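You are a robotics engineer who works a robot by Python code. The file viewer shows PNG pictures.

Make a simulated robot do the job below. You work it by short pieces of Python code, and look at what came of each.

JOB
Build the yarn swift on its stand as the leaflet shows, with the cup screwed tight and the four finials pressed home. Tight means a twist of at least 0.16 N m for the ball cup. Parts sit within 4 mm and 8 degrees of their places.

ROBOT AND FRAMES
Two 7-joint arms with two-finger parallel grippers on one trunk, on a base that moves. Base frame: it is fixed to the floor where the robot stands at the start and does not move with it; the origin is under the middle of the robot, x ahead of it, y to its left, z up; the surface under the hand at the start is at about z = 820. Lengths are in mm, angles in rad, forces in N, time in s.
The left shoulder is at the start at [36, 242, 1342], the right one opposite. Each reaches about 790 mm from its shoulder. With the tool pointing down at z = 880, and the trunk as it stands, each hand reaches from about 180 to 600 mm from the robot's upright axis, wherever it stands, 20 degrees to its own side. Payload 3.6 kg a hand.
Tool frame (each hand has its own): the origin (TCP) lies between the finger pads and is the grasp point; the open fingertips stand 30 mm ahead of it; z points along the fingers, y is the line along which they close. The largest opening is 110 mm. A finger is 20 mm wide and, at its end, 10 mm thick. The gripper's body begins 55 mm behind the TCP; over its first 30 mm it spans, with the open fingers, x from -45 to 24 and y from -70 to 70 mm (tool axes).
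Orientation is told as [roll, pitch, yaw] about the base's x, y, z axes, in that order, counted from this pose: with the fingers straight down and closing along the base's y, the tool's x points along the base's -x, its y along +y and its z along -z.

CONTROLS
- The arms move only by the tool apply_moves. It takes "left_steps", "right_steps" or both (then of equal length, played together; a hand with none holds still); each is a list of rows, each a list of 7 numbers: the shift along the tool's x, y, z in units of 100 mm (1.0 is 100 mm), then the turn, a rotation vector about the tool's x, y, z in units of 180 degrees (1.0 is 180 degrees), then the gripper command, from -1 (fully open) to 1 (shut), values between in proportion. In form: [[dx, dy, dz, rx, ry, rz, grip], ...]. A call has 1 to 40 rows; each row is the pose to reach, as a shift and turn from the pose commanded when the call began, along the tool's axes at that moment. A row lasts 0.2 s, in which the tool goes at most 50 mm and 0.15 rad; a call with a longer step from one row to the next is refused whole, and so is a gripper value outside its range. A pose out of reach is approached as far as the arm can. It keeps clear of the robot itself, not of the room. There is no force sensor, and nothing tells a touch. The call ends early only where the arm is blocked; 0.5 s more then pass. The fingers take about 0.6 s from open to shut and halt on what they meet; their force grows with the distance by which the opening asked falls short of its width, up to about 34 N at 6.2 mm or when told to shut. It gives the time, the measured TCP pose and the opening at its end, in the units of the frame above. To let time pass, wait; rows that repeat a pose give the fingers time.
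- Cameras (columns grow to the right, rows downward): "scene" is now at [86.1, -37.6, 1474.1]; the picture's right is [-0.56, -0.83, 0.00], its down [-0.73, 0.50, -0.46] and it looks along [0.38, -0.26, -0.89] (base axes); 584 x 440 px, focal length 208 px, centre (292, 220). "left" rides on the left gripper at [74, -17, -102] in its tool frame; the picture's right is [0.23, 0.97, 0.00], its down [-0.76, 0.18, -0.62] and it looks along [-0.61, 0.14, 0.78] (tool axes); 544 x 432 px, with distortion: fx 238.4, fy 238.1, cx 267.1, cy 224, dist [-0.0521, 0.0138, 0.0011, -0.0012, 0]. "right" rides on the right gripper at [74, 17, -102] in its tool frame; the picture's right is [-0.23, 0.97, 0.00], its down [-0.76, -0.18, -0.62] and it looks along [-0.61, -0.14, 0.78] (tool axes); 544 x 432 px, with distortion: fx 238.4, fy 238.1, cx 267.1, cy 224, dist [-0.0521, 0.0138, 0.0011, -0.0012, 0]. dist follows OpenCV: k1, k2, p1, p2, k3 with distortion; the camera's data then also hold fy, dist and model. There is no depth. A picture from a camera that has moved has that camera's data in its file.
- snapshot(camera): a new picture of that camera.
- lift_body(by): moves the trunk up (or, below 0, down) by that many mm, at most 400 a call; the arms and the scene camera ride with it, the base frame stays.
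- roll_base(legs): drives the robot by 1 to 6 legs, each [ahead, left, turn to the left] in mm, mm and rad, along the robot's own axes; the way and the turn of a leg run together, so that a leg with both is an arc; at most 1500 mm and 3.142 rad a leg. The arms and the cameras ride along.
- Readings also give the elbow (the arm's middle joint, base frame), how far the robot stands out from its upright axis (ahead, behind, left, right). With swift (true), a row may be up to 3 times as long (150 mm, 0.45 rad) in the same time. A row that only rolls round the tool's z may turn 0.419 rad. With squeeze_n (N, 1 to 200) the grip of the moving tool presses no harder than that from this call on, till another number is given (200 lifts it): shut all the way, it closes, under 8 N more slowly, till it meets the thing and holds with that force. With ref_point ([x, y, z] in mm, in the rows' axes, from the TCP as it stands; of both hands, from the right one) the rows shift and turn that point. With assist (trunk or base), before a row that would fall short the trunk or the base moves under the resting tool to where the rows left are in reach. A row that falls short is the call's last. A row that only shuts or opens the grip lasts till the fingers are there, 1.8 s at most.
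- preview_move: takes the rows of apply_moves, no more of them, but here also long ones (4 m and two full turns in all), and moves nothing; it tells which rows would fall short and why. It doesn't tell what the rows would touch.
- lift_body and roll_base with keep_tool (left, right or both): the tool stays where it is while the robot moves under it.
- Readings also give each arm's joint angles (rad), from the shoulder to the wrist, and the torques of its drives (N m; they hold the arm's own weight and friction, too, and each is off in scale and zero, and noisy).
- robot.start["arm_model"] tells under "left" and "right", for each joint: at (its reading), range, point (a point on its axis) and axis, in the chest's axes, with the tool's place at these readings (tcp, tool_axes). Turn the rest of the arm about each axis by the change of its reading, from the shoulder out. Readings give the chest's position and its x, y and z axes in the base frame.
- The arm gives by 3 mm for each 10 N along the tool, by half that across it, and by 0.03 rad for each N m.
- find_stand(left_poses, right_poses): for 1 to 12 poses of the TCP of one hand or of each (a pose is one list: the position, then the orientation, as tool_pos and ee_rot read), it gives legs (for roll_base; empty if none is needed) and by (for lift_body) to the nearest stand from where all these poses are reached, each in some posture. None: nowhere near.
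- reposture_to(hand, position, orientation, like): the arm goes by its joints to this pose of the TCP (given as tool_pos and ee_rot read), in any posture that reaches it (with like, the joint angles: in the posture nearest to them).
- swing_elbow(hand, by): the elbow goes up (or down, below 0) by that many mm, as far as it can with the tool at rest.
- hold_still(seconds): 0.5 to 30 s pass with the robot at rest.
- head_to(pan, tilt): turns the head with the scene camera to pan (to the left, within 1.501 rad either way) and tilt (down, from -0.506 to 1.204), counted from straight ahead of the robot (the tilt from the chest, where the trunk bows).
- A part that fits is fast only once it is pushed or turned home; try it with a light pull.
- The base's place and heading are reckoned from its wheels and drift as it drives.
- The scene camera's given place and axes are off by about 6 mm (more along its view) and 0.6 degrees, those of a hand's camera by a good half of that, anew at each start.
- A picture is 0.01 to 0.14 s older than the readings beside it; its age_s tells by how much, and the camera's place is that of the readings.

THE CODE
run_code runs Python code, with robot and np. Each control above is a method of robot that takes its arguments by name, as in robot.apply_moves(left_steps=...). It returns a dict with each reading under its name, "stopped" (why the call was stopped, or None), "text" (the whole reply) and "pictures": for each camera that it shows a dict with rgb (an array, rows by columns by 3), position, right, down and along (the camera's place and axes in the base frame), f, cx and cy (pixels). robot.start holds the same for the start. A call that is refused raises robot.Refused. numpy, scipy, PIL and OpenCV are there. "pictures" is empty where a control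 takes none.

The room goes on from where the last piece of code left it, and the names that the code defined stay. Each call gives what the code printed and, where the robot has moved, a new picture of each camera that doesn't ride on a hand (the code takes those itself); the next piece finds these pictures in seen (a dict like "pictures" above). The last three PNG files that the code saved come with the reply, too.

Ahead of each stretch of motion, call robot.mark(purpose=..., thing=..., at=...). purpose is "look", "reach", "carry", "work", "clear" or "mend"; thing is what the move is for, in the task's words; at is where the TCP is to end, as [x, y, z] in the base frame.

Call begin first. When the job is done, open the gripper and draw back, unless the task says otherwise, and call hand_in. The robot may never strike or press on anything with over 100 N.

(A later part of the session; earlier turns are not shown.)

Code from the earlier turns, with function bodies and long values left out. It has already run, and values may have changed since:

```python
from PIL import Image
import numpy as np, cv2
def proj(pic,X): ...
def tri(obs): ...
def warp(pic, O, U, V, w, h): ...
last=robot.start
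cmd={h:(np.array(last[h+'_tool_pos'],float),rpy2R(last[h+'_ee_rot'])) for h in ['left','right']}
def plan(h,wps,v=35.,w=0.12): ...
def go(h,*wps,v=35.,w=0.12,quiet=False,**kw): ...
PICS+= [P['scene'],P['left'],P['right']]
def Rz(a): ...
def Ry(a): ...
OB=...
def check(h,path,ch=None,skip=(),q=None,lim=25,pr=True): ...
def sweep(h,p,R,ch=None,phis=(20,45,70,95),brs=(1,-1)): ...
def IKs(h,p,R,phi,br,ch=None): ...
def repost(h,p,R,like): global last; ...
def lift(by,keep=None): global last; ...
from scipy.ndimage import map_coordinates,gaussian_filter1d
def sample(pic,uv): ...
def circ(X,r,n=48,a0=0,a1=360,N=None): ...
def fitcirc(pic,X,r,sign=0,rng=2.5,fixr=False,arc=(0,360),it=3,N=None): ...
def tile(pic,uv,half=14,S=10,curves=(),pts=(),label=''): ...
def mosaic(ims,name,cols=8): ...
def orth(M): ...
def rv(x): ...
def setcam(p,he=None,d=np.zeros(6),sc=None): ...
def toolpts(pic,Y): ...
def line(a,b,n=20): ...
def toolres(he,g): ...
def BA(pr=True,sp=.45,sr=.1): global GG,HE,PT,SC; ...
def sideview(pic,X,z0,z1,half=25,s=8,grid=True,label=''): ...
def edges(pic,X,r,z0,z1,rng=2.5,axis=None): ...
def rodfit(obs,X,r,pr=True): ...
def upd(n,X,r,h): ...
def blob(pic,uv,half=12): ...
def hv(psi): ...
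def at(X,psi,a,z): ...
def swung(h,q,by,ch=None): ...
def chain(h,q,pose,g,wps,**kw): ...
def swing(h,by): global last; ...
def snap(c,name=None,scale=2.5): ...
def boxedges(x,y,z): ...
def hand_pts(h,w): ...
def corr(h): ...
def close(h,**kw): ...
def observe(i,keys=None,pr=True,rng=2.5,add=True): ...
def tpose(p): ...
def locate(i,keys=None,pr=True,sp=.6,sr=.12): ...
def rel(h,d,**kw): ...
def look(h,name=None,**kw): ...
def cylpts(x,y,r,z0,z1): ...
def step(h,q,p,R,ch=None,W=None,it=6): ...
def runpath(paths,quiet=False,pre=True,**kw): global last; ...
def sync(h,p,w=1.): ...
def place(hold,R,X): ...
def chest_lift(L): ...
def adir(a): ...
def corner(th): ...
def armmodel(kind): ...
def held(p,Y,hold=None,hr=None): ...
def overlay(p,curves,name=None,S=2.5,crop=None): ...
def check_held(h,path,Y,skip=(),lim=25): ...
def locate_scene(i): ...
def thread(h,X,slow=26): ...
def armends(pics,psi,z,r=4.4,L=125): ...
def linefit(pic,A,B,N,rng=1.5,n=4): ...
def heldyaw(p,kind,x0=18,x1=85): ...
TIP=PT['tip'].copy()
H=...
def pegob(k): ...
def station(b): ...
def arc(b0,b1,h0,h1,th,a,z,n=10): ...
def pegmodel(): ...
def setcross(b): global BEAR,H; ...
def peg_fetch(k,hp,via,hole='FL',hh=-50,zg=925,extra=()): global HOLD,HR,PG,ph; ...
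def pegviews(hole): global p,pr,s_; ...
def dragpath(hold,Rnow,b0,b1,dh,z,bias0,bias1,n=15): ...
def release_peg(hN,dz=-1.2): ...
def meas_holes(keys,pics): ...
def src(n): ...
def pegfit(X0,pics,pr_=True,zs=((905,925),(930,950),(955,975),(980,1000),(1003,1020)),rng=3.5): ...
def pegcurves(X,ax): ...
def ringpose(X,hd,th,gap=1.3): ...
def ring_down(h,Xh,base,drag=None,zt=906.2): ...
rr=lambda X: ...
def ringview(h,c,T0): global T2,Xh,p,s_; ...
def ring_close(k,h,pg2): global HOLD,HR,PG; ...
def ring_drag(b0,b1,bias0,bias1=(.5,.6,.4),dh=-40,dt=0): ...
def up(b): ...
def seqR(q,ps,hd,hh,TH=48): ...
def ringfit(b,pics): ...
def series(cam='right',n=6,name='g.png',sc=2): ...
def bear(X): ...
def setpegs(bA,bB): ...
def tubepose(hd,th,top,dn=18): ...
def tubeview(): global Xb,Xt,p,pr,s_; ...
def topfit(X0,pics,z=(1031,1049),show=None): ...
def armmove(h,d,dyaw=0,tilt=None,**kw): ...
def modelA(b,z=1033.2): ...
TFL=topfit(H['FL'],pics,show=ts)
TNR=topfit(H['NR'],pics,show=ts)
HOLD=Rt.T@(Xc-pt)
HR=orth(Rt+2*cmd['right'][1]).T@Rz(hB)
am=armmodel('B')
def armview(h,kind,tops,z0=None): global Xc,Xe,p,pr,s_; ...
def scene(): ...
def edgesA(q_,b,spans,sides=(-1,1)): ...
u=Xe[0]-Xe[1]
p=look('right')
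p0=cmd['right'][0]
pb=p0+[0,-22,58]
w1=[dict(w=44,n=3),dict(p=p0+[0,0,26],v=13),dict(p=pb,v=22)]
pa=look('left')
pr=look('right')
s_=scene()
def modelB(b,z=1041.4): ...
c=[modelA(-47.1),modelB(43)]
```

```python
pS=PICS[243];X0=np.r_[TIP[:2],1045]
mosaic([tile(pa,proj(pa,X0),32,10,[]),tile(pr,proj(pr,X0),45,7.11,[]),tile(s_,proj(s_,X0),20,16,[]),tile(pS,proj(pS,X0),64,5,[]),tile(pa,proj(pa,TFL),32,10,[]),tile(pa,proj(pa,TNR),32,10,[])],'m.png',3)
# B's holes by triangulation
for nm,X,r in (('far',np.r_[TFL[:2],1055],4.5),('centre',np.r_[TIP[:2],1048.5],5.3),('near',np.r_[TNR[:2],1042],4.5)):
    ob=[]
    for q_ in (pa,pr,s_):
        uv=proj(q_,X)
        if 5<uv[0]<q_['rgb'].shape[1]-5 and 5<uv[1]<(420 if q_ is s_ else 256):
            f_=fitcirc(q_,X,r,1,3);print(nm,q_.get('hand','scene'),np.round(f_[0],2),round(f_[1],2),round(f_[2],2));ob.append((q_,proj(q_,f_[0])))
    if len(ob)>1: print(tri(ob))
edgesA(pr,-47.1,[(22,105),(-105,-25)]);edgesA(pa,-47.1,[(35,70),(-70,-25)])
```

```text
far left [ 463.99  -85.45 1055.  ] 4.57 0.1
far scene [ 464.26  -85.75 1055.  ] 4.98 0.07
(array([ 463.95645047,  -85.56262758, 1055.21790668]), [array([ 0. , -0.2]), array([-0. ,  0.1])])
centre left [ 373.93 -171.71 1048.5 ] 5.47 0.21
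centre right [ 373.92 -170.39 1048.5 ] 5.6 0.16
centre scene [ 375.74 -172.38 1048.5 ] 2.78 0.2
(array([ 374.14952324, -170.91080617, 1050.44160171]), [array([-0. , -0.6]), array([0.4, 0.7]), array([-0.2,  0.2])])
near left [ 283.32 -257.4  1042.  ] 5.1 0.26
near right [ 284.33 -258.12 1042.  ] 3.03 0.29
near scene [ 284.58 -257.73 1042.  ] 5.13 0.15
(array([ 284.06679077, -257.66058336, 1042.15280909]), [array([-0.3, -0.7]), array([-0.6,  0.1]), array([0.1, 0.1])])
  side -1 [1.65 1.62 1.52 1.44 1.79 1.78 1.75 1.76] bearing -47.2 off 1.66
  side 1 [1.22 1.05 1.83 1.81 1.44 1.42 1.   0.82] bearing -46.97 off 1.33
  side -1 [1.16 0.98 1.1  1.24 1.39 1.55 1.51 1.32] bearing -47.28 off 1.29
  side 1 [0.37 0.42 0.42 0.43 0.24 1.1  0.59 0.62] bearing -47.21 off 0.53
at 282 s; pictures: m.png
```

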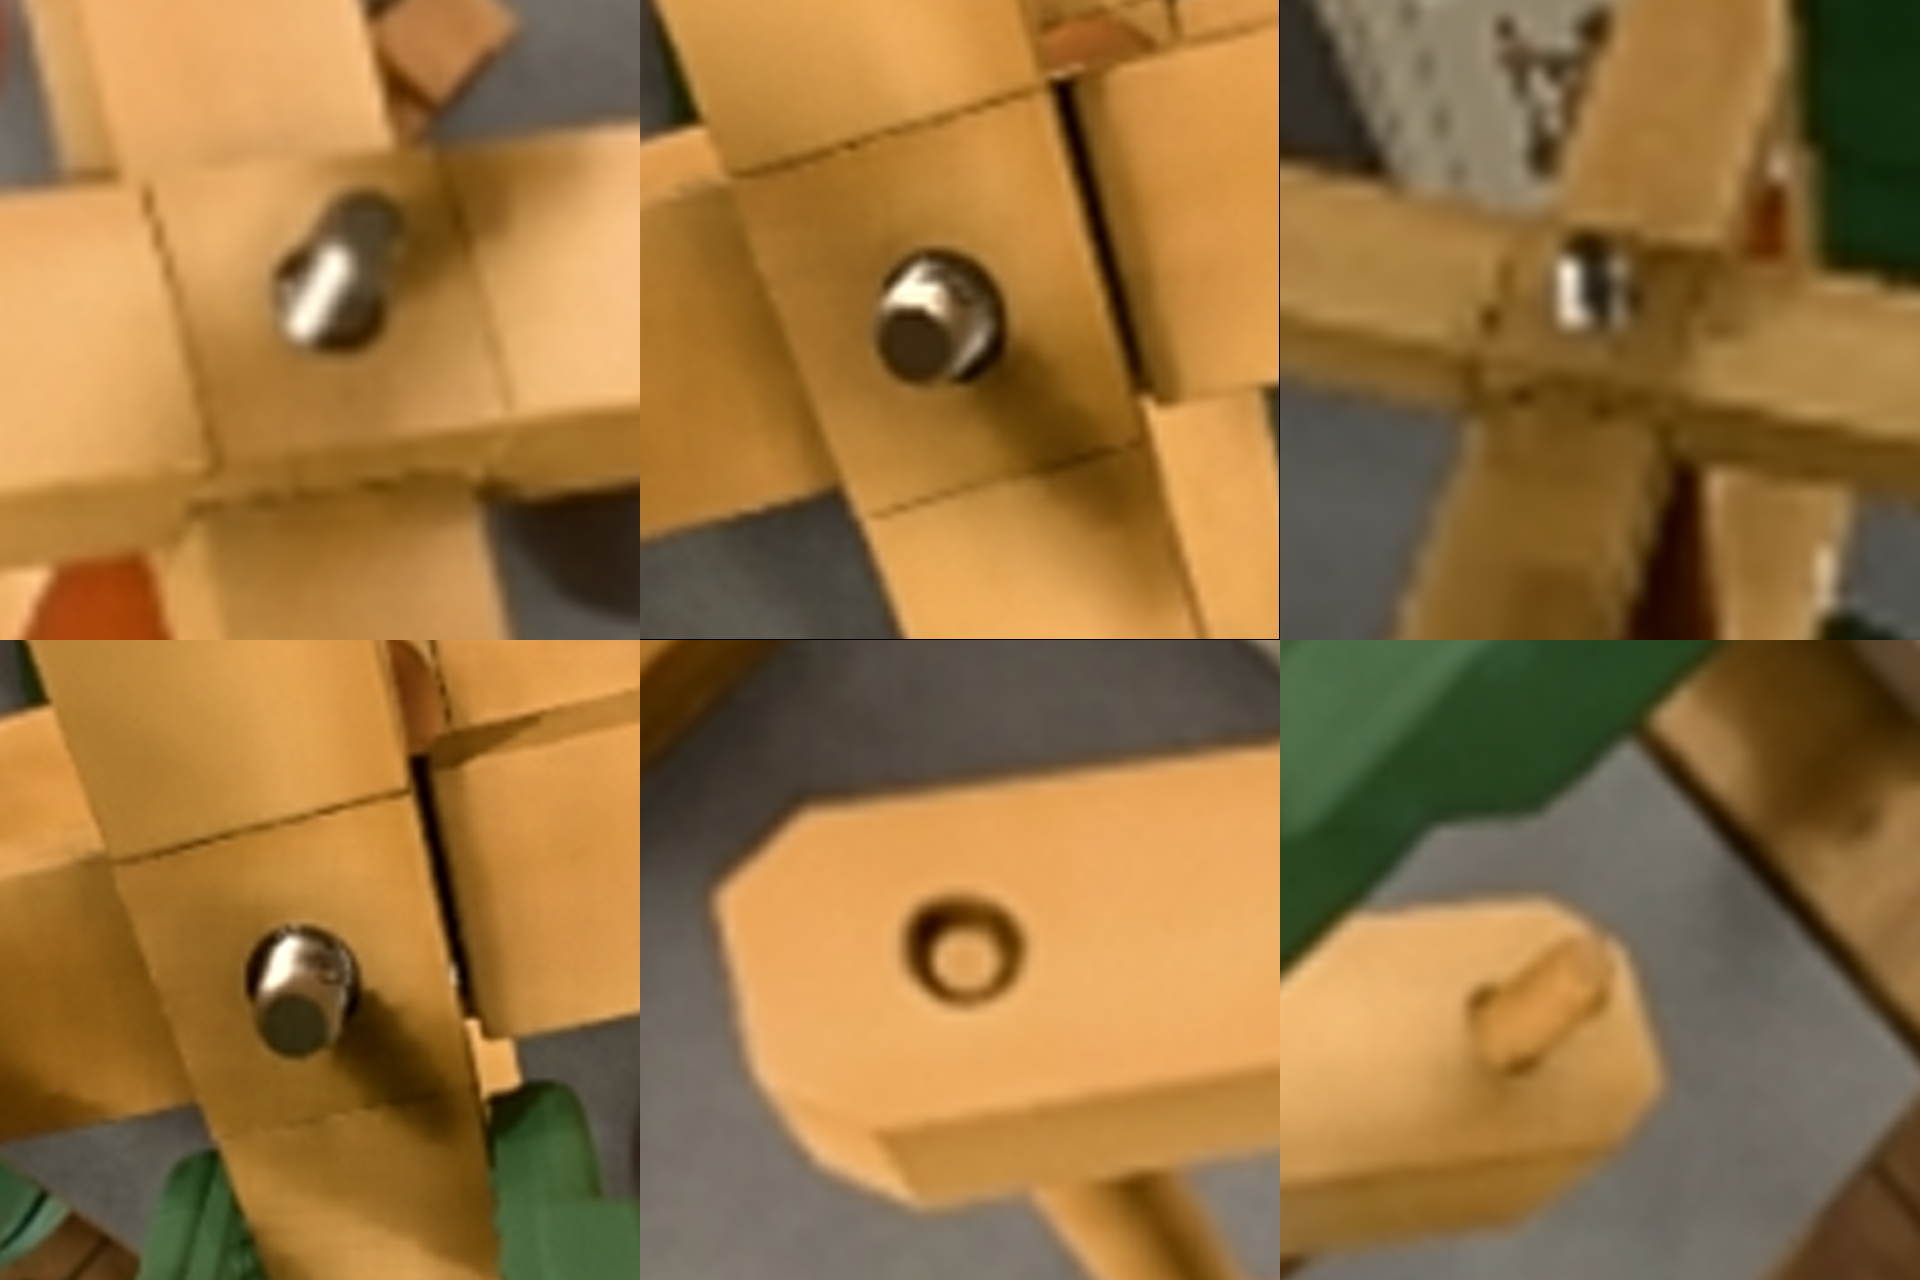

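```python
u=hv(43);v=hv(133)
def rect(q_,z,half=24,s=14):
    X0=np.r_[TIP[:2],z];n=int(2*half*s)
    im=warp(q_,X0+u*half+v*half,-v/s,-u/s,n,n).copy()
    for a in (-14.4,0,14.4):
        i=int((half+a)*s);cv2.line(im,(i,0),(i,14),(0,255,255),1);cv2.line(im,(i,n-14),(i,n),(0,255,255),1);cv2.line(im,(0,i),(14,i),(0,255,255),1);cv2.line(im,(n-14,i),(n,i),(0,255,255),1)
    return im
mosaic([rect(PICS[245],1041.4,22,14),rect(PICS[240],1041.4,22,14),rect(PICS[244],1041.4,22,14),rect(PICS[245],1048.7,22,14),rect(PICS[240],1050.5,22,14),rect(PICS[244],1048.7,22,14)],'m.png',3)
def prof(q_,z,xs=(-10,-3,3,10),y0=-18,y1=-11,slope=0):
    ys=np.linspace(y0,y1,71)
    for x in xs:
        Y=np.r_[TIP[:2],0]+u*(x+np.linspace(-2,2,7))[:,None,None]+v*ys[None,:,None]+[0,0,z+slope*x]
        I=sample(q_,proj(q_,Y)).mean(0).sum(1);g=gaussian_filter1d(I,1.5,order=1)
        print('   x',x,'fall at',round(ys[g.argmin()],2),round(g.min(),1),'rise at',round(ys[g.argmax()],2),round(g.max(),1))
for i,zB,sl in ((245,1048.7,.052),(240,1050.5,0),(237,1061.8,0)):
    q_=PICS[i];c_=q_['position']-TIP;print(i,'camera u,v,z',np.round([c_@u,c_@v,c_[2]],1))
    print('  on A top plane');prof(q_,1041.4);print('  on B top plane, right');prof(q_,zB,slope=sl,xs=(-3,3));print('  on B top plane, left');prof(q_,zB,y0=11,y1=18,slope=sl,xs=(-20,-3,3,20))
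```

```text
245 camera u,v,z [ 23.8 -35.6 150.9]
  on A top plane
   x -10 fall at -17.4 -8.8 rise at -12.6 10.1
   x -3 fall at -14.7 -15.7 rise at -12.8 24.9
   x 3 fall at -14.6 -20.8 rise at -12.8 29.8
   x 10 fall at -14.7 -19.1 rise at -12.7 31.0
  on B top plane, right
   x -3 fall at -15.5 -16.4 rise at -13.8 25.0
   x 3 fall at -15.5 -21.3 rise at -13.8 31.0
  on B top plane, left
   x -20 fall at 14.3 -23.8 rise at 16.0 2.5
   x -3 fall at 14.6 -10.4 rise at 16.5 3.1
   x 3 fall at 14.6 -9.3 rise at 16.5 1.9
   x 20 fall at 14.7 -12.1 rise at 17.0 3.2
240 camera u,v,z [ 37.7 -19.4 102. ]
  on A top plane
   x -10 fall at -15.3 -7.8 rise at -14.4 12.0
   x -3 fall at -14.8 -17.2 rise at -13.2 34.7
   x 3 fall at -14.7 -16.6 rise at -13.1 36.9
   x 10 fall at -14.8 -18.9 rise at -13.1 35.4
  on B top plane, right
   x -3 fall at -15.1 -18.4 rise at -13.6 35.7
   x 3 fall at -15.1 -18.5 rise at -13.6 38.4
  on B top plane, left
   x -20 fall at 14.2 -19.6 rise at 15.2 2.2
   x -3 fall at 14.4 -12.9 rise at 13.5 1.9
   x 3 fall at 14.5 -12.0 rise at 15.5 0.9
   x 20 fall at 13.6 -2.5 rise at 14.4 11.0
237 camera u,v,z [ 37.9 -20.9 113.3]
  on A top plane
   x -10 fall at -16.1 -7.0 rise at -14.7 15.3
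   x -3 fall at -15.6 -15.5 rise at -14.4 37.0
   x 3 fall at -15.6 -15.4 rise at -14.3 35.5
   x 10 fall at -15.6 -18.8 rise at -14.4 32.0
  on B top plane, right
   x -3 fall at -16.9 -5.6 rise at -15.9 14.5
   x 3 fall at -16.4 -17.8 rise at -15.4 42.3
  on B top plane, left
   x -20 fall at 12.3 -19.9 rise at 16.7 6.6
   x -3 fall at 12.7 -16.0 rise at 11.7 1.7
   x 3 fall at 12.7 -15.9 rise at 13.7 1.3
   x 20 fall at 12.0 -2.1 rise at 12.8 12.6
at 282 s; pictures: m.png
```

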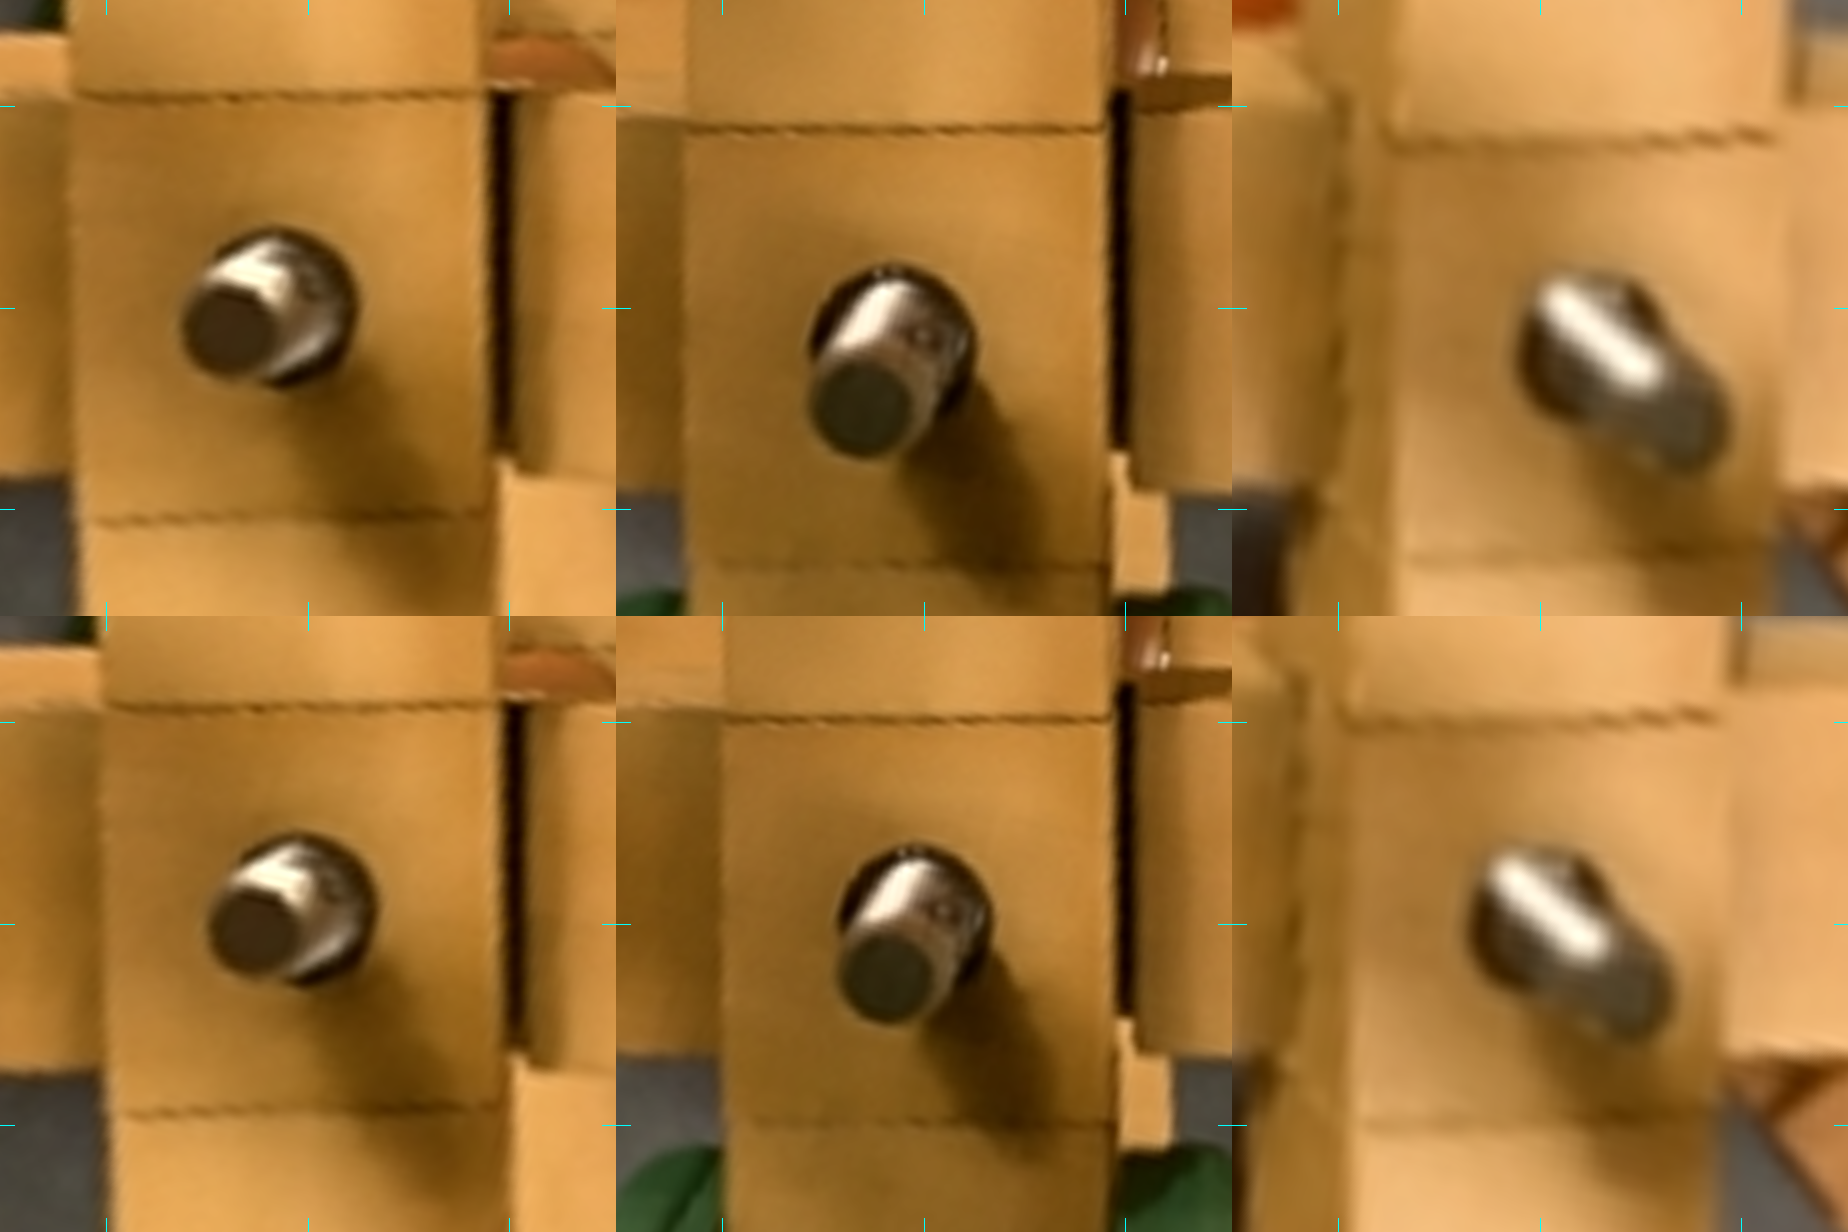

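```python
RB=Rz(43)@Ry(-3.0)   # arm B's frame now: far end up
print(RB[:,0])
cBn=np.r_[TIP[:2],1048.7]+u*.6+v*-.1
Rg=RB@HR.T;bias=np.array([-.4,.4,1.9]);pg=place(HOLD,Rg,cBn)-bias
wps=[dict(p=pg+[-1,-1,24],R=Rg,v=22),dict(p=pg,v=10)]
check('right',plan('right',wps),lim=20)
robot.mark(purpose='mend',thing='upper arm B',at=list(map(float,pg)))
go('right',*wps)
p=look('right')
def gaps(q_,zB,sl=0):
    c_=q_['position']-TIP;out={}
    def pf(P0,D,E,lo,hi):
        ys=np.linspace(lo,hi,81);Y=P0+E*np.linspace(-4,4,9)[:,None,None]+D*ys[None,:,None]
        I=sample(q_,proj(q_,Y)).mean(0).sum(1);g=gaussian_filter1d(I,1.5,order=1);return ys,g,I
    O=np.r_[TIP[:2],0]
    ys,g,I=pf(O+[0,0,1041.4]+u*3,v,u,-18,-11);wall=ys[g.argmin()]
    Bs=[]
    for x in (-22,3,22):
        ys,g,I=pf(O+[0,0,zB+sl*x]+u*x,v,u,11,18);Bs.append(ys[np.abs(g).argmax()])
    ys,g,I=pf(O+[0,0,zB]+u*3,v,u,-17,-11);Br=ys[g.argmax()]
    ln=[]
    for x in (14.4,-14.4):
        ys,g,I=pf(O+[0,0,zB+sl*x],u,v,x-3,x+3);ln.append(ys[(I-gaussian_filter1d(I,12,mode='nearest')).argmin()])
    Ae=[]
    for y in (-30,30):
        for x in (14,-14):
            ys,g,I=pf(O+[0,0,1041.4]+v*y,u,v,x-3,x+3);Ae.append(ys[np.abs(g).argmax()])
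    print('A wall',round(wall,2),'B right',round(Br,2),'B left',np.round(Bs,2),'B lines',np.round(ln,2),'A edges',np.round(Ae,2))
    X,r_,_=fitcirc(q_,O+[0,0,zB],5.4,1);print('B hole u,v',np.round([(X-O)@u,(X-O)@v],2),' lateral gap at wall',round((X-O)@v-14-wall,2),' along B-A',round(np.mean(ln)-np.mean(Ae),2))
gaps(p,1048.7,.052);gaps(PICS[245],1048.7,.052);gaps(PICS[240],1050.5)
Xc=fitcirc(p,cBn,5.4,1)[0];pt,Rt=tpose(p);print('hole in tool',Rt.T@(Xc-pt),HOLD)
mosaic([rect(p,1041.4,30,14),rect(p,1048.7,30,14)],'m.png',2)
```

```text
[0.73035141 0.68106371 0.05233596]
  rows 5 ikerr 0.0 margin [1.74 1.31 1.22 0.24 0.36 0.71 2.79] min|j6| 1.96 qend [ 1.23  0.91 -1.34  2.25 -2.49  1.96 -0.09] elbow [ 239. -471. 1235.]
  clear: [(('fing', 'UB'), 4, 3), (('fing', 'UA'), 4, 4), (('fing', 'tubeS'), 17, 4)]
right pos [ 349.8 -193.5 1062.2] rpy [  -0.1    3.2 -136.8] w 43.8 err [-0.6  0.7  1.2] [ 0.2  -0.04  0.24] q [ 1.11  0.89 -1.21  2.26 -2.58  2.07 -0.17] elb [235.0, -465.0, 1214.5]
t 283.2 stopped None chest [21.3, 0.1, 1313.6]
pic 247
located 247 1 d [-0.21 -0.15  0.1 ] [-0.04  0.03 -0.03] vs cmd [-0.8   0.58  1.3 ] rms 0.03
A wall -14.68 B right -13.7 B left [14.06 14.59 14.5 ] B lines [ 14.7 -14.1] A edges [ 16.55 -12.88  16.77 -12.5 ]
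B hole u,v [-0.    0.37]  lateral gap at wall 1.05  along B-A -1.69
A wall -14.59 B right -13.78 B left [14.41 14.68 14.76] B lines [ 15.52 -13.27] A edges [ 15.12 -12.35  16.32 -12.05]
B hole u,v [1.01 0.64]  lateral gap at wall 1.22  along B-A -0.64
A wall -14.68 B right -13.62 B left [14.15 14.5  14.32] B lines [ 14.55 -14.02] A edges [ 16.77 -13.25  13.7  -13.32]
B hole u,v [0.03 0.6 ]  lateral gap at wall 1.27  along B-A -0.71
hole in tool [31.90626382  0.04876061 15.38055498] [32.30892106 -0.03630368 15.93174337]
at 283 s; pictures: scene, m.png
```

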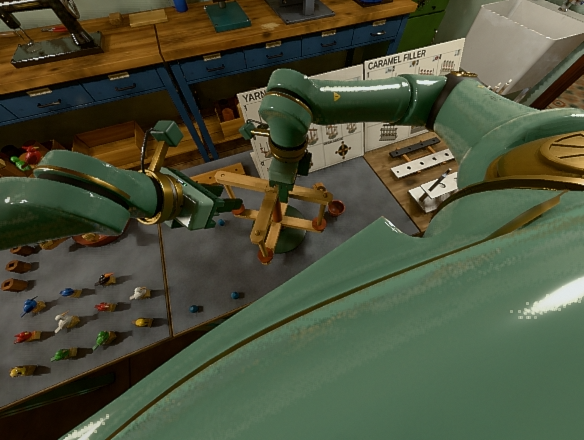

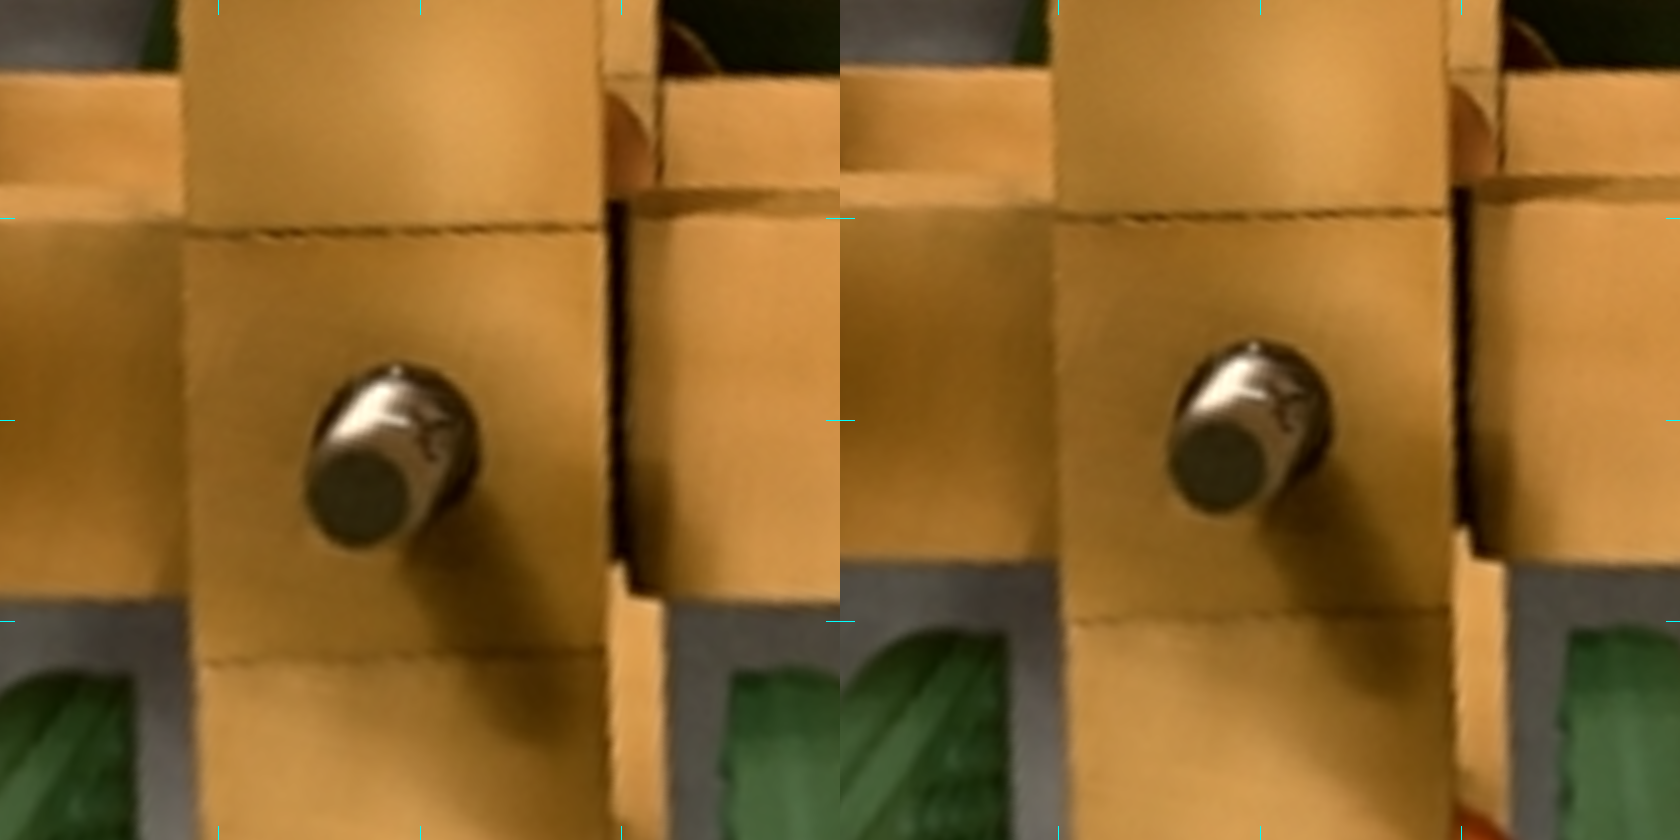

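```python
close('right')
PG=look('right');pt,Rt=tpose(PG);gaps(PG,1049.3,.052)
Xc=fitcirc(PG,np.r_[cBn[:2],1049.3],5.4,1)[0];HOLD=Rt.T@(Xc-pt);print(HOLD)
pa=look('left');print(fitcirc(pa,np.r_[TFL[:2],1055.5],4.5,1,3),fitcirc(pa,np.r_[TIP[:2],1049.3],5.4,1,3))
go('right',armmove('right',v*-.7+u*.4+[0,0,2.2],0,tilt=v*3.0,n=3))
armview('right','B',[TFL,TNR]);gaps(p,Xc[2])
mosaic([rect(p,1041.4,30,14),rect(p,Xc[2],30,14)],'g.png',2)
```

```text
right pos [ 350.2 -193.4 1062.2] rpy [  -0.3    3.  -136.9] w 27.2 err [-0.2  0.8  1.2] [0.21 0.2  0.08] q [ 1.11  0.89 -1.21  2.26 -2.58  2.08 -0.17] elb [234.4, -466.1, 1215.6]
t 283.9 stopped None chest [21.4, 0.1, 1313.6]
pic 248
located 248 1 d [ 0.32 -0.34  0.22] [-0.08 -0.06  0.03] vs cmd [0.13 0.49 1.42] rms 0.05
A wall -14.94 B right -14.22 B left [13.19 13.54 13.45] B lines [ 15.38 -13.05] A edges [ 16.77 -12.8   14.45 -12.88]
B hole u,v [ 0.79 -0.06]  lateral gap at wall 0.88  along B-A -0.22
[32.09700685 -0.28848523 14.83569818]
pic 249
located 249 5 d [ 0.25 -0.06  0.11] [-0.02 -0.05  0.02] vs cmd [0.45 0.64 0.51] rms 0.06
(array([ 463.3919771 ,  -85.06091972, 1055.5       ]), 4.630678029289521, 0.10094261426821) (array([ 373.93693803, -170.63629804, 1049.3       ]), 5.638890985796253, 0.2304742206431734)
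right pos [ 350.2 -193.  1065.9] rpy [  -0.3    0.2 -136.7] w 27.2 err [-1.5  1.   1. ] [0.3  0.1  0.29] q [ 1.16  0.86 -1.24  2.22 -2.56  2.13 -0.2 ] elb [245.4, -458.5, 1217.2]
t 284.7 stopped None chest [21.3, 0.2, 1313.6]
pic 250
located 250 0 d [0. 0. 0.] [0. 0. 0.] vs cmd [-1.49  0.97  1.  ] rms None
pic 251
located 251 5 d [ 0.29 -0.1   0.11] [-0.02 -0.05  0.04] vs cmd [0.39 0.7  0.61] rms 0.07
pic 252
scene 252 2 [-0.  -0.1  0.2]
centre-tip [ -0.32   0.87 -10.66] fit [ -0.22   0.85 -10.66] far-top [-0.15 -0.13 -2.15] near-top [-0.38  1.44 -2.73]
edges [-0.79 -0.71 -0.61 -0.62] [-0.49 -0.51 -0.53 -0.5 ] yaw 0.17 off -0.7 yaw through hole -0.86
   far left hole - pin [ 0.4  -0.19 -2.15] 5.05 0.12
   far scene hole - pin [-1.16  0.59 -2.15] 3.56 0.16
   centre left hole - pin [  1.14   1.   -10.66] 5.54 0.25
   centre scene hole - pin [ -1.53   0.9  -10.66] 1.86 0.1
   centre right hole - pin [ -0.22   0.85 -10.66] 5.52 0.21
   near left hole - pin [-2.98  0.7  -2.73] 4.54 0.37
   near scene hole - pin [ 0.55  2.56 -2.73] 3.82 0.22
A wall -13.89 B right -13.32 B left [13.98 14.5  14.5 ] B lines [ 14.92 -13.5 ] A edges [ 16.4  -13.62  13.32 -13.78]
B hole u,v [0.42 0.76]  lateral gap at wall 0.65  along B-A 0.13
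at 285 s; pictures: scene, m.png, g.png
```

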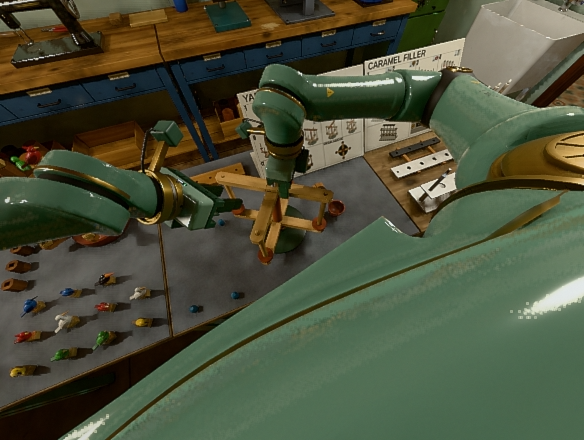

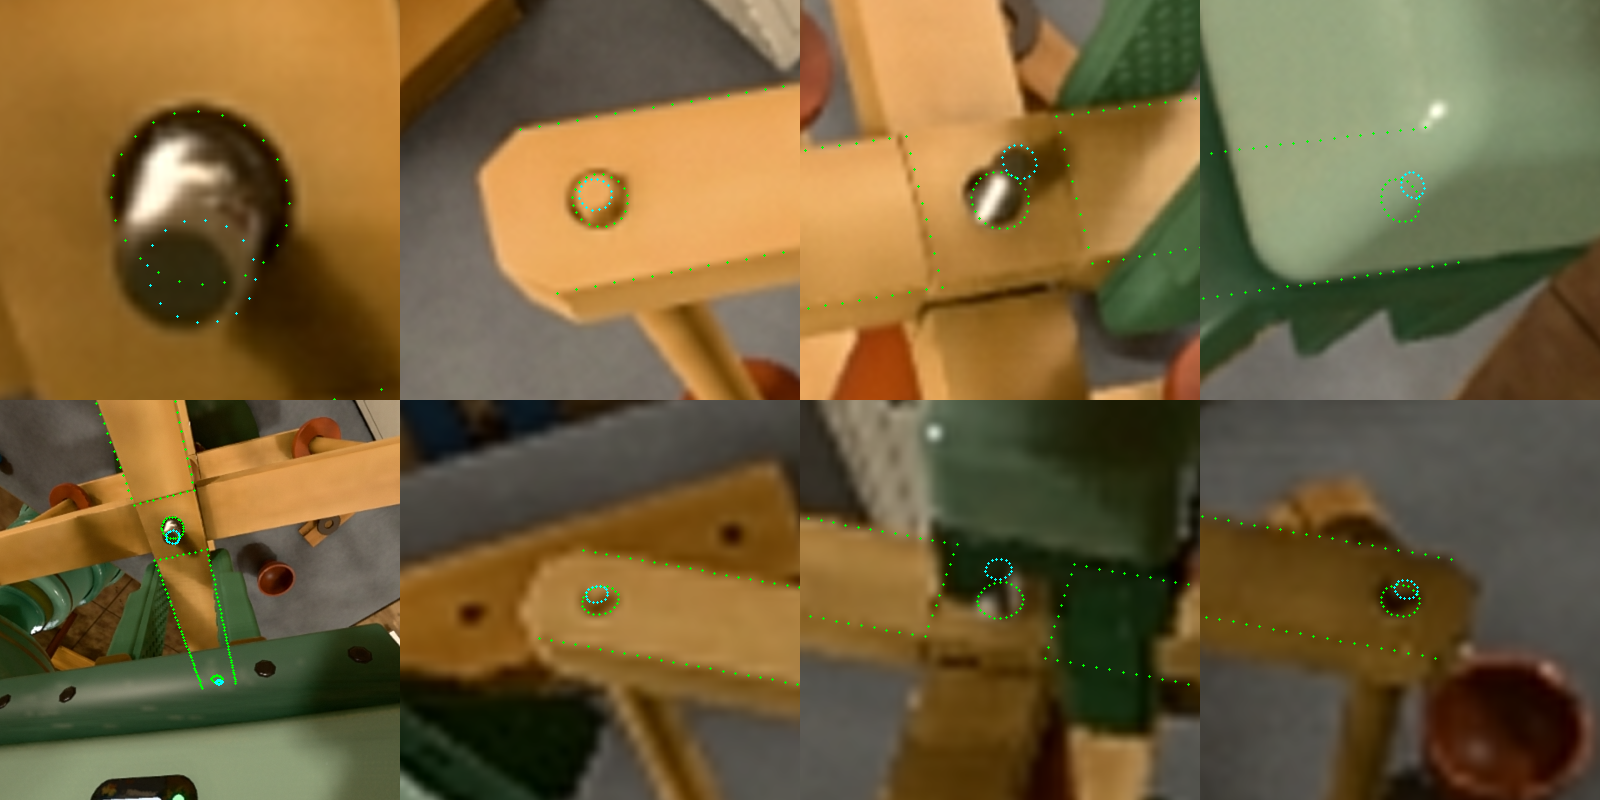

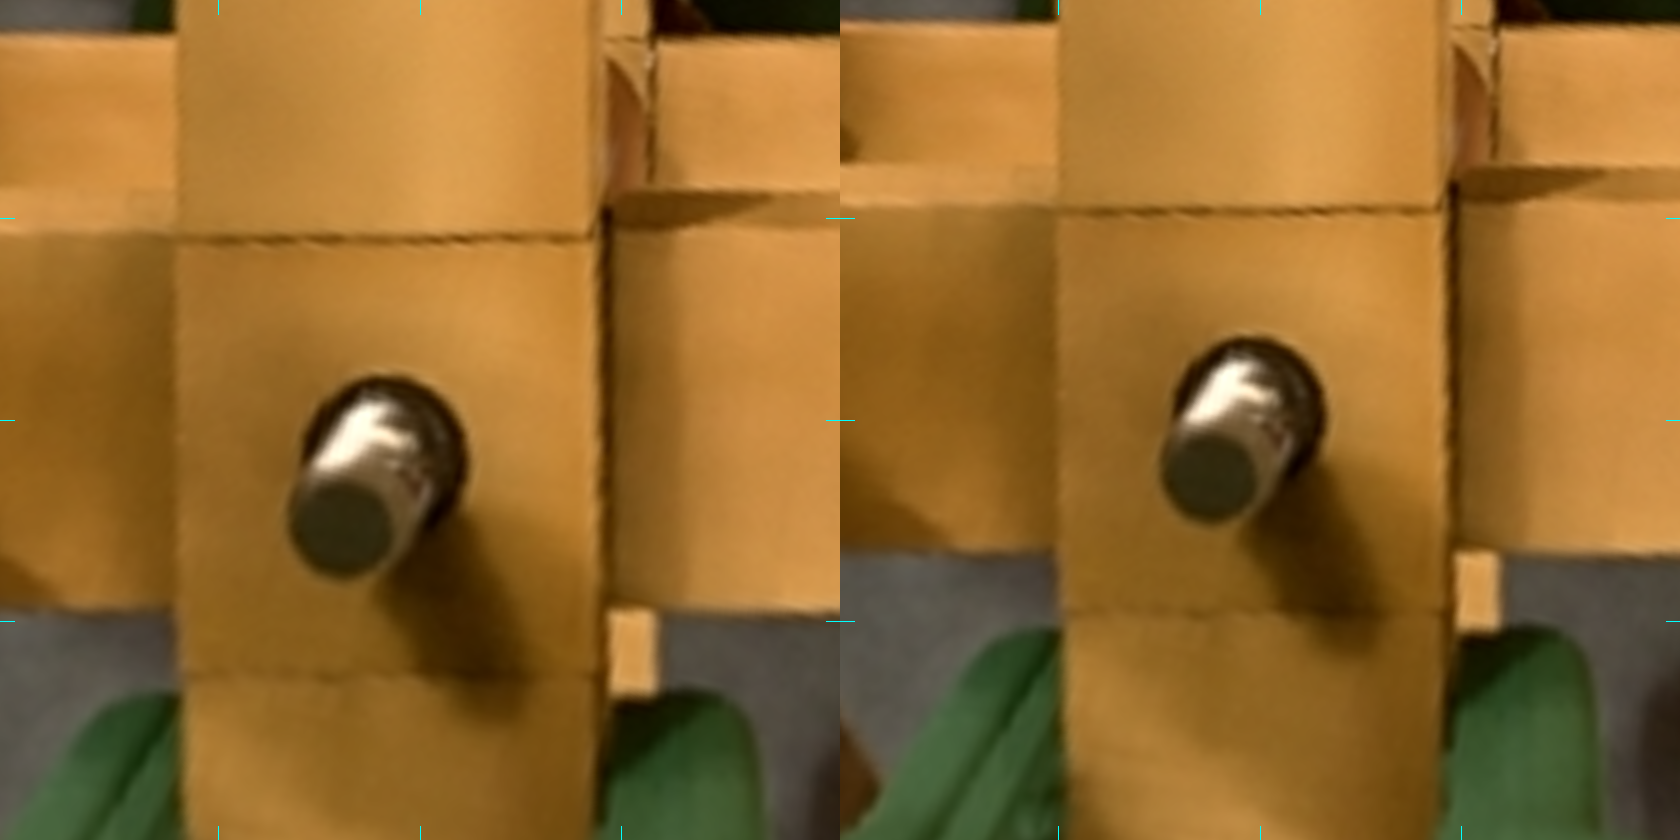

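```python
go('right',armmove('right',v*-.2+u*-.45+[0,0,-.8]),armmove('right',v*-.2+u*-.45+[0,0,-4.5],v=1.5))
p=look('right');Xc=held(p,[0,0,0]);print(Xc,held(p,[125,0,0]),held(p,[-125,0,0]));gaps(p,Xc[2]);pa=look('left')
print(last['right_joint torques'])
mosaic([rect(p,1041.4,22,14),rect(p,Xc[2],22,14),tile(pa,proj(pa,Xc),44,7,[held(p,am)])],'g.png',3)
```

```text
right pos [ 352.1 -193.5 1065.3] rpy [  -0.3    0.5 -136.9] w 27.2 err [0.6 0.9 4.9] [ 0.54 -0.15  0.12] q [ 1.15  0.87 -1.23  2.23 -2.57  2.12 -0.2 ] elb [243.2, -462.7, 1217.8]
t 285.6 stopped None chest [21.0, -0.3, 1315.6]
pic 253
located 253 1 d [-0.04  0.14 -0.09] [0.04 0.01 0.  ] vs cmd [0.56 1.07 4.81] rms 0.02
[ 375.33854107 -171.05276634 1050.67169578] [ 466.57431659  -85.61348958 1051.75023714] [ 284.10276556 -256.49204311 1049.59315442]
A wall -15.46 B right -14.98 B left [12.31 12.84 12.84] B lines [ 16.12 -12.3 ] A edges [ 15.27 -12.12  15.2  -11.98]
B hole u,v [-0.84  0.31]  lateral gap at wall 1.77  along B-A 0.32
pic 254
located 254 5 d [0.21 0.07 0.39] [-0.04 -0.08  0.03] vs cmd [-0.19  0.97  0.99] rms 0.07
[10.32, 2.69, 4.51, 0.57, 0.08, -0.08, 0.06]
at 286 s; pictures: scene, g.png
```

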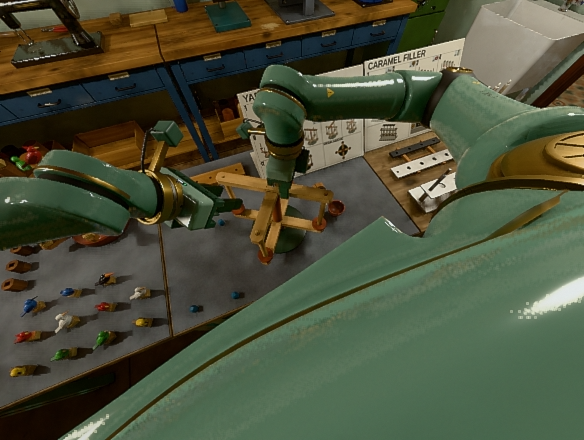

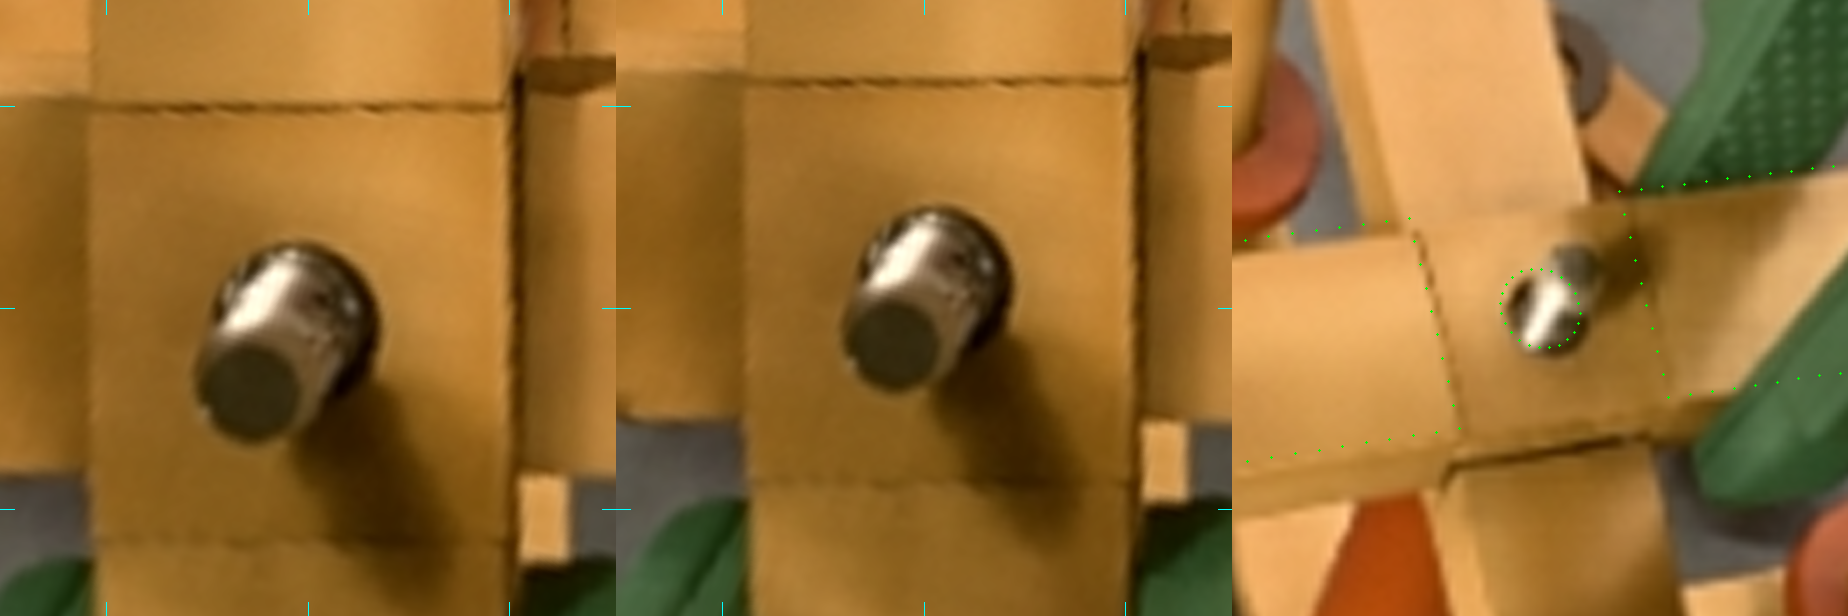

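```python
def bstate():
    global p,Xc,pa
    p=look('right');Xc=held(p,[0,0,0]);print('centre',np.round(Xc,2),'z err',round(p['meas'][0][2]-cmd['right'][0][2],1));gaps(p,Xc[2]);pa=look('left')
    mosaic([rect(p,1041.4,22,14),rect(p,Xc[2],22,14),tile(pa,proj(pa,np.r_[TIP[:2],1046]),44,7,[held(p,am)])],'g.png',3)
go('right',armmove('right',v*-1.3+[0,0,1.0],n=4));bstate()
```

```text
right pos [ 352.1 -193.7 1065.1] rpy [  -0.4    0.7 -136.7] w 27.2 err [-0.3  1.7  3.7] [ 0.78 -0.24  0.29] q [ 1.15  0.87 -1.23  2.23 -2.56  2.12 -0.2 ] elb [242.2, -460.7, 1218.3]
t 286.4 stopped None chest [21.2, 0.0, 1315.5]
pic 255
located 255 1 d [-0.37 -0.    0.01] [-0.    0.06 -0.05] vs cmd [-0.66  1.67  3.71] rms 0.04
centre [ 374.96 -171.3  1050.67] z err 3.7
A wall -15.38 B right -14.9 B left [12.4  12.92 13.01] B lines [ 15.68 -12.75] A edges [ 14.98 -12.5   14.75 -12.65]
B hole u,v [-0.5 -0.3]  lateral gap at wall 1.07  along B-A 0.32
pic 256
located 256 5 d [-0.13  0.28  0.86] [-0.07 -0.04  0.01] vs cmd [-0.33  1.38  1.36] rms 0.16
at 286 s; pictures: scene, g.png
```

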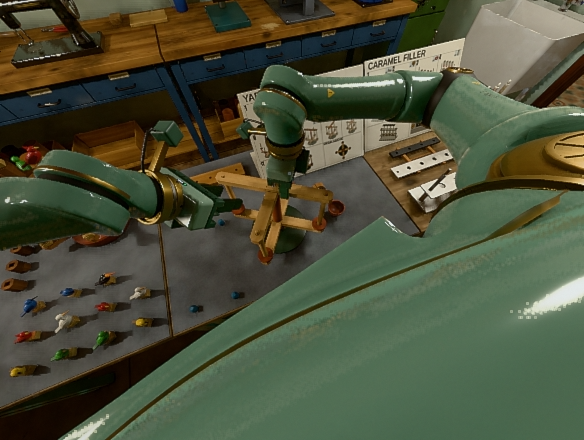

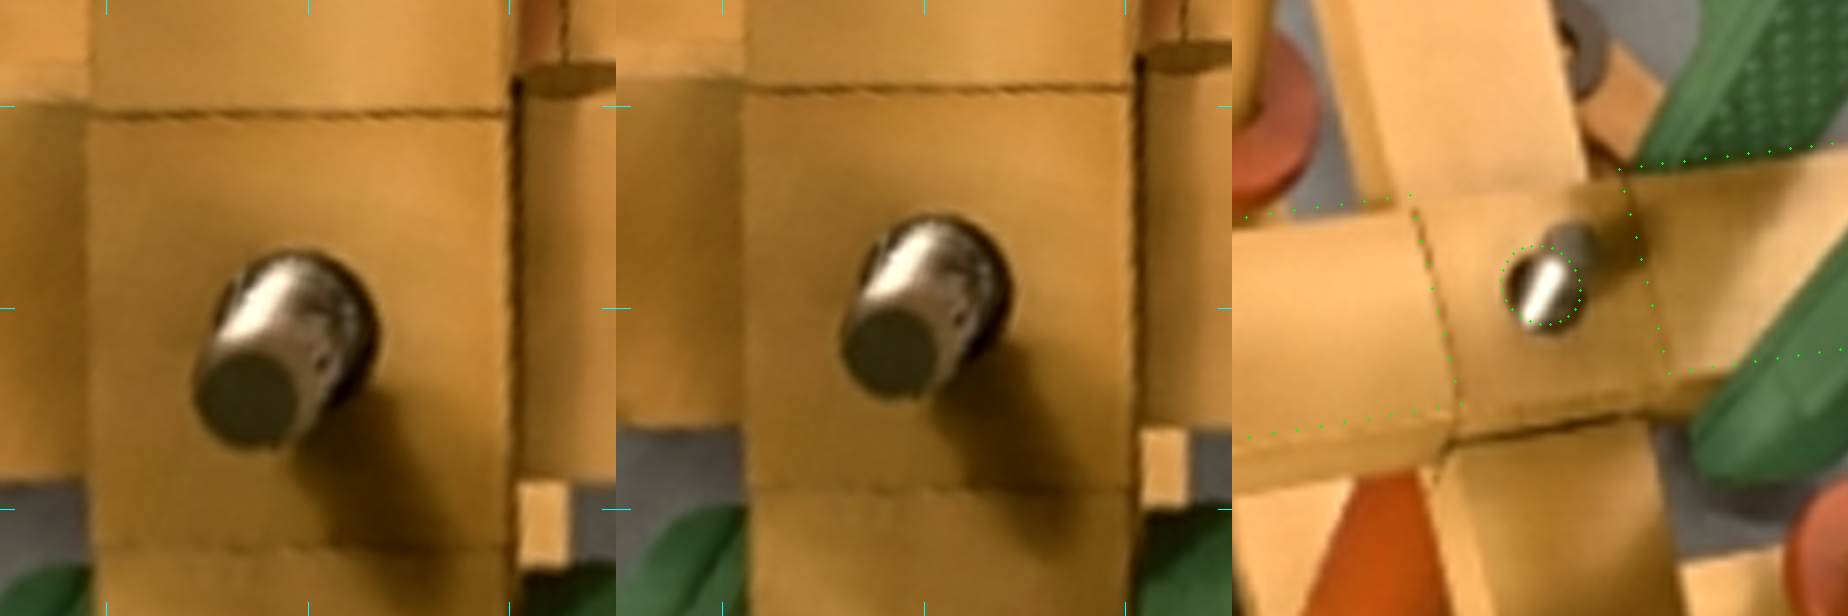

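```python
ims=[sideview(PICS[i],TIP,1020,1066,14,14,label=str(i)) for i in (205,182,223,200,222)]
Image.fromarray(np.concatenate(ims,1)).save('t.png')
for i in (205,182): print(i,np.round(PICS[i]['position']-TIP))
def spin(q_,zB):
    X,r,rms=fitcirc(q_,TIP,3,0,3.5);O=np.r_[TIP[:2],0]
    Xh,r2,rms2=fitcirc(q_,held(q_,[0,0,0]) if zB is None else O+[0,0,zB],5.45,1,2,arc=(-60,130))
    print('spindle top u,v',np.round([(X-O)@u,(X-O)@v],2),round(r,2),'hole',np.round([(Xh-O)@u,(Xh-O)@v],2),round(r2,2),round(Xh[2],1),'hole-spindle',np.round([(Xh-X)@u,(Xh-X)@v],2))
for i,z in ((237,1061.8),(240,1050.5),(245,1048.7),(247,1048.7),(248,1049.3),(250,1051.1),(253,1050.4),(255,1050.4)): print(i,end=' ');spin(PICS[i],z)
mosaic([tile(PICS[i],proj(PICS[i],np.r_[TIP[:2],1052]),20,12,[]) for i in (240,247,250,255)],'m.png',4)
```

```text
205 [  27. -256.  105.]
182 [  26. -257.  106.]
237 spindle top u,v [-0.06 -0.85] 5.14 hole [ 0.27 -1.16] 5.45 1061.8 hole-spindle [ 0.33 -0.3 ]
240 spindle top u,v [ 1.  -0.1] 3.76 hole [0.13 0.57] 5.5 1050.5 hole-spindle [-0.86  0.67]
245 spindle top u,v [1.33 0.64] 3.0 hole [0.98 0.62] 5.59 1048.7 hole-spindle [-0.35 -0.03]
247 spindle top u,v [0.89 0.54] 3.12 hole [0.06 0.34] 5.62 1048.7 hole-spindle [-0.83 -0.2 ]
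248 spindle top u,v [0.94 0.42] 3.01 hole [ 0.83 -0.08] 5.56 1049.3 hole-spindle [-0.11 -0.5 ]
250 spindle top u,v [0.77 0.79] 3.91 hole [0.46 0.76] 5.5 1051.1 hole-spindle [-0.3  -0.03]
253 spindle top u,v [ 1.44 -0.07] 3.01 hole [-1.35  0.1 ] 5.87 1050.4 hole-spindle [-2.78  0.17]
255 spindle top u,v [0.96 0.07] 3.06 hole [ 1.15 -0.79] 5.51 1050.4 hole-spindle [ 0.2  -0.86]
at 286 s; pictures: t.png, m.png
```

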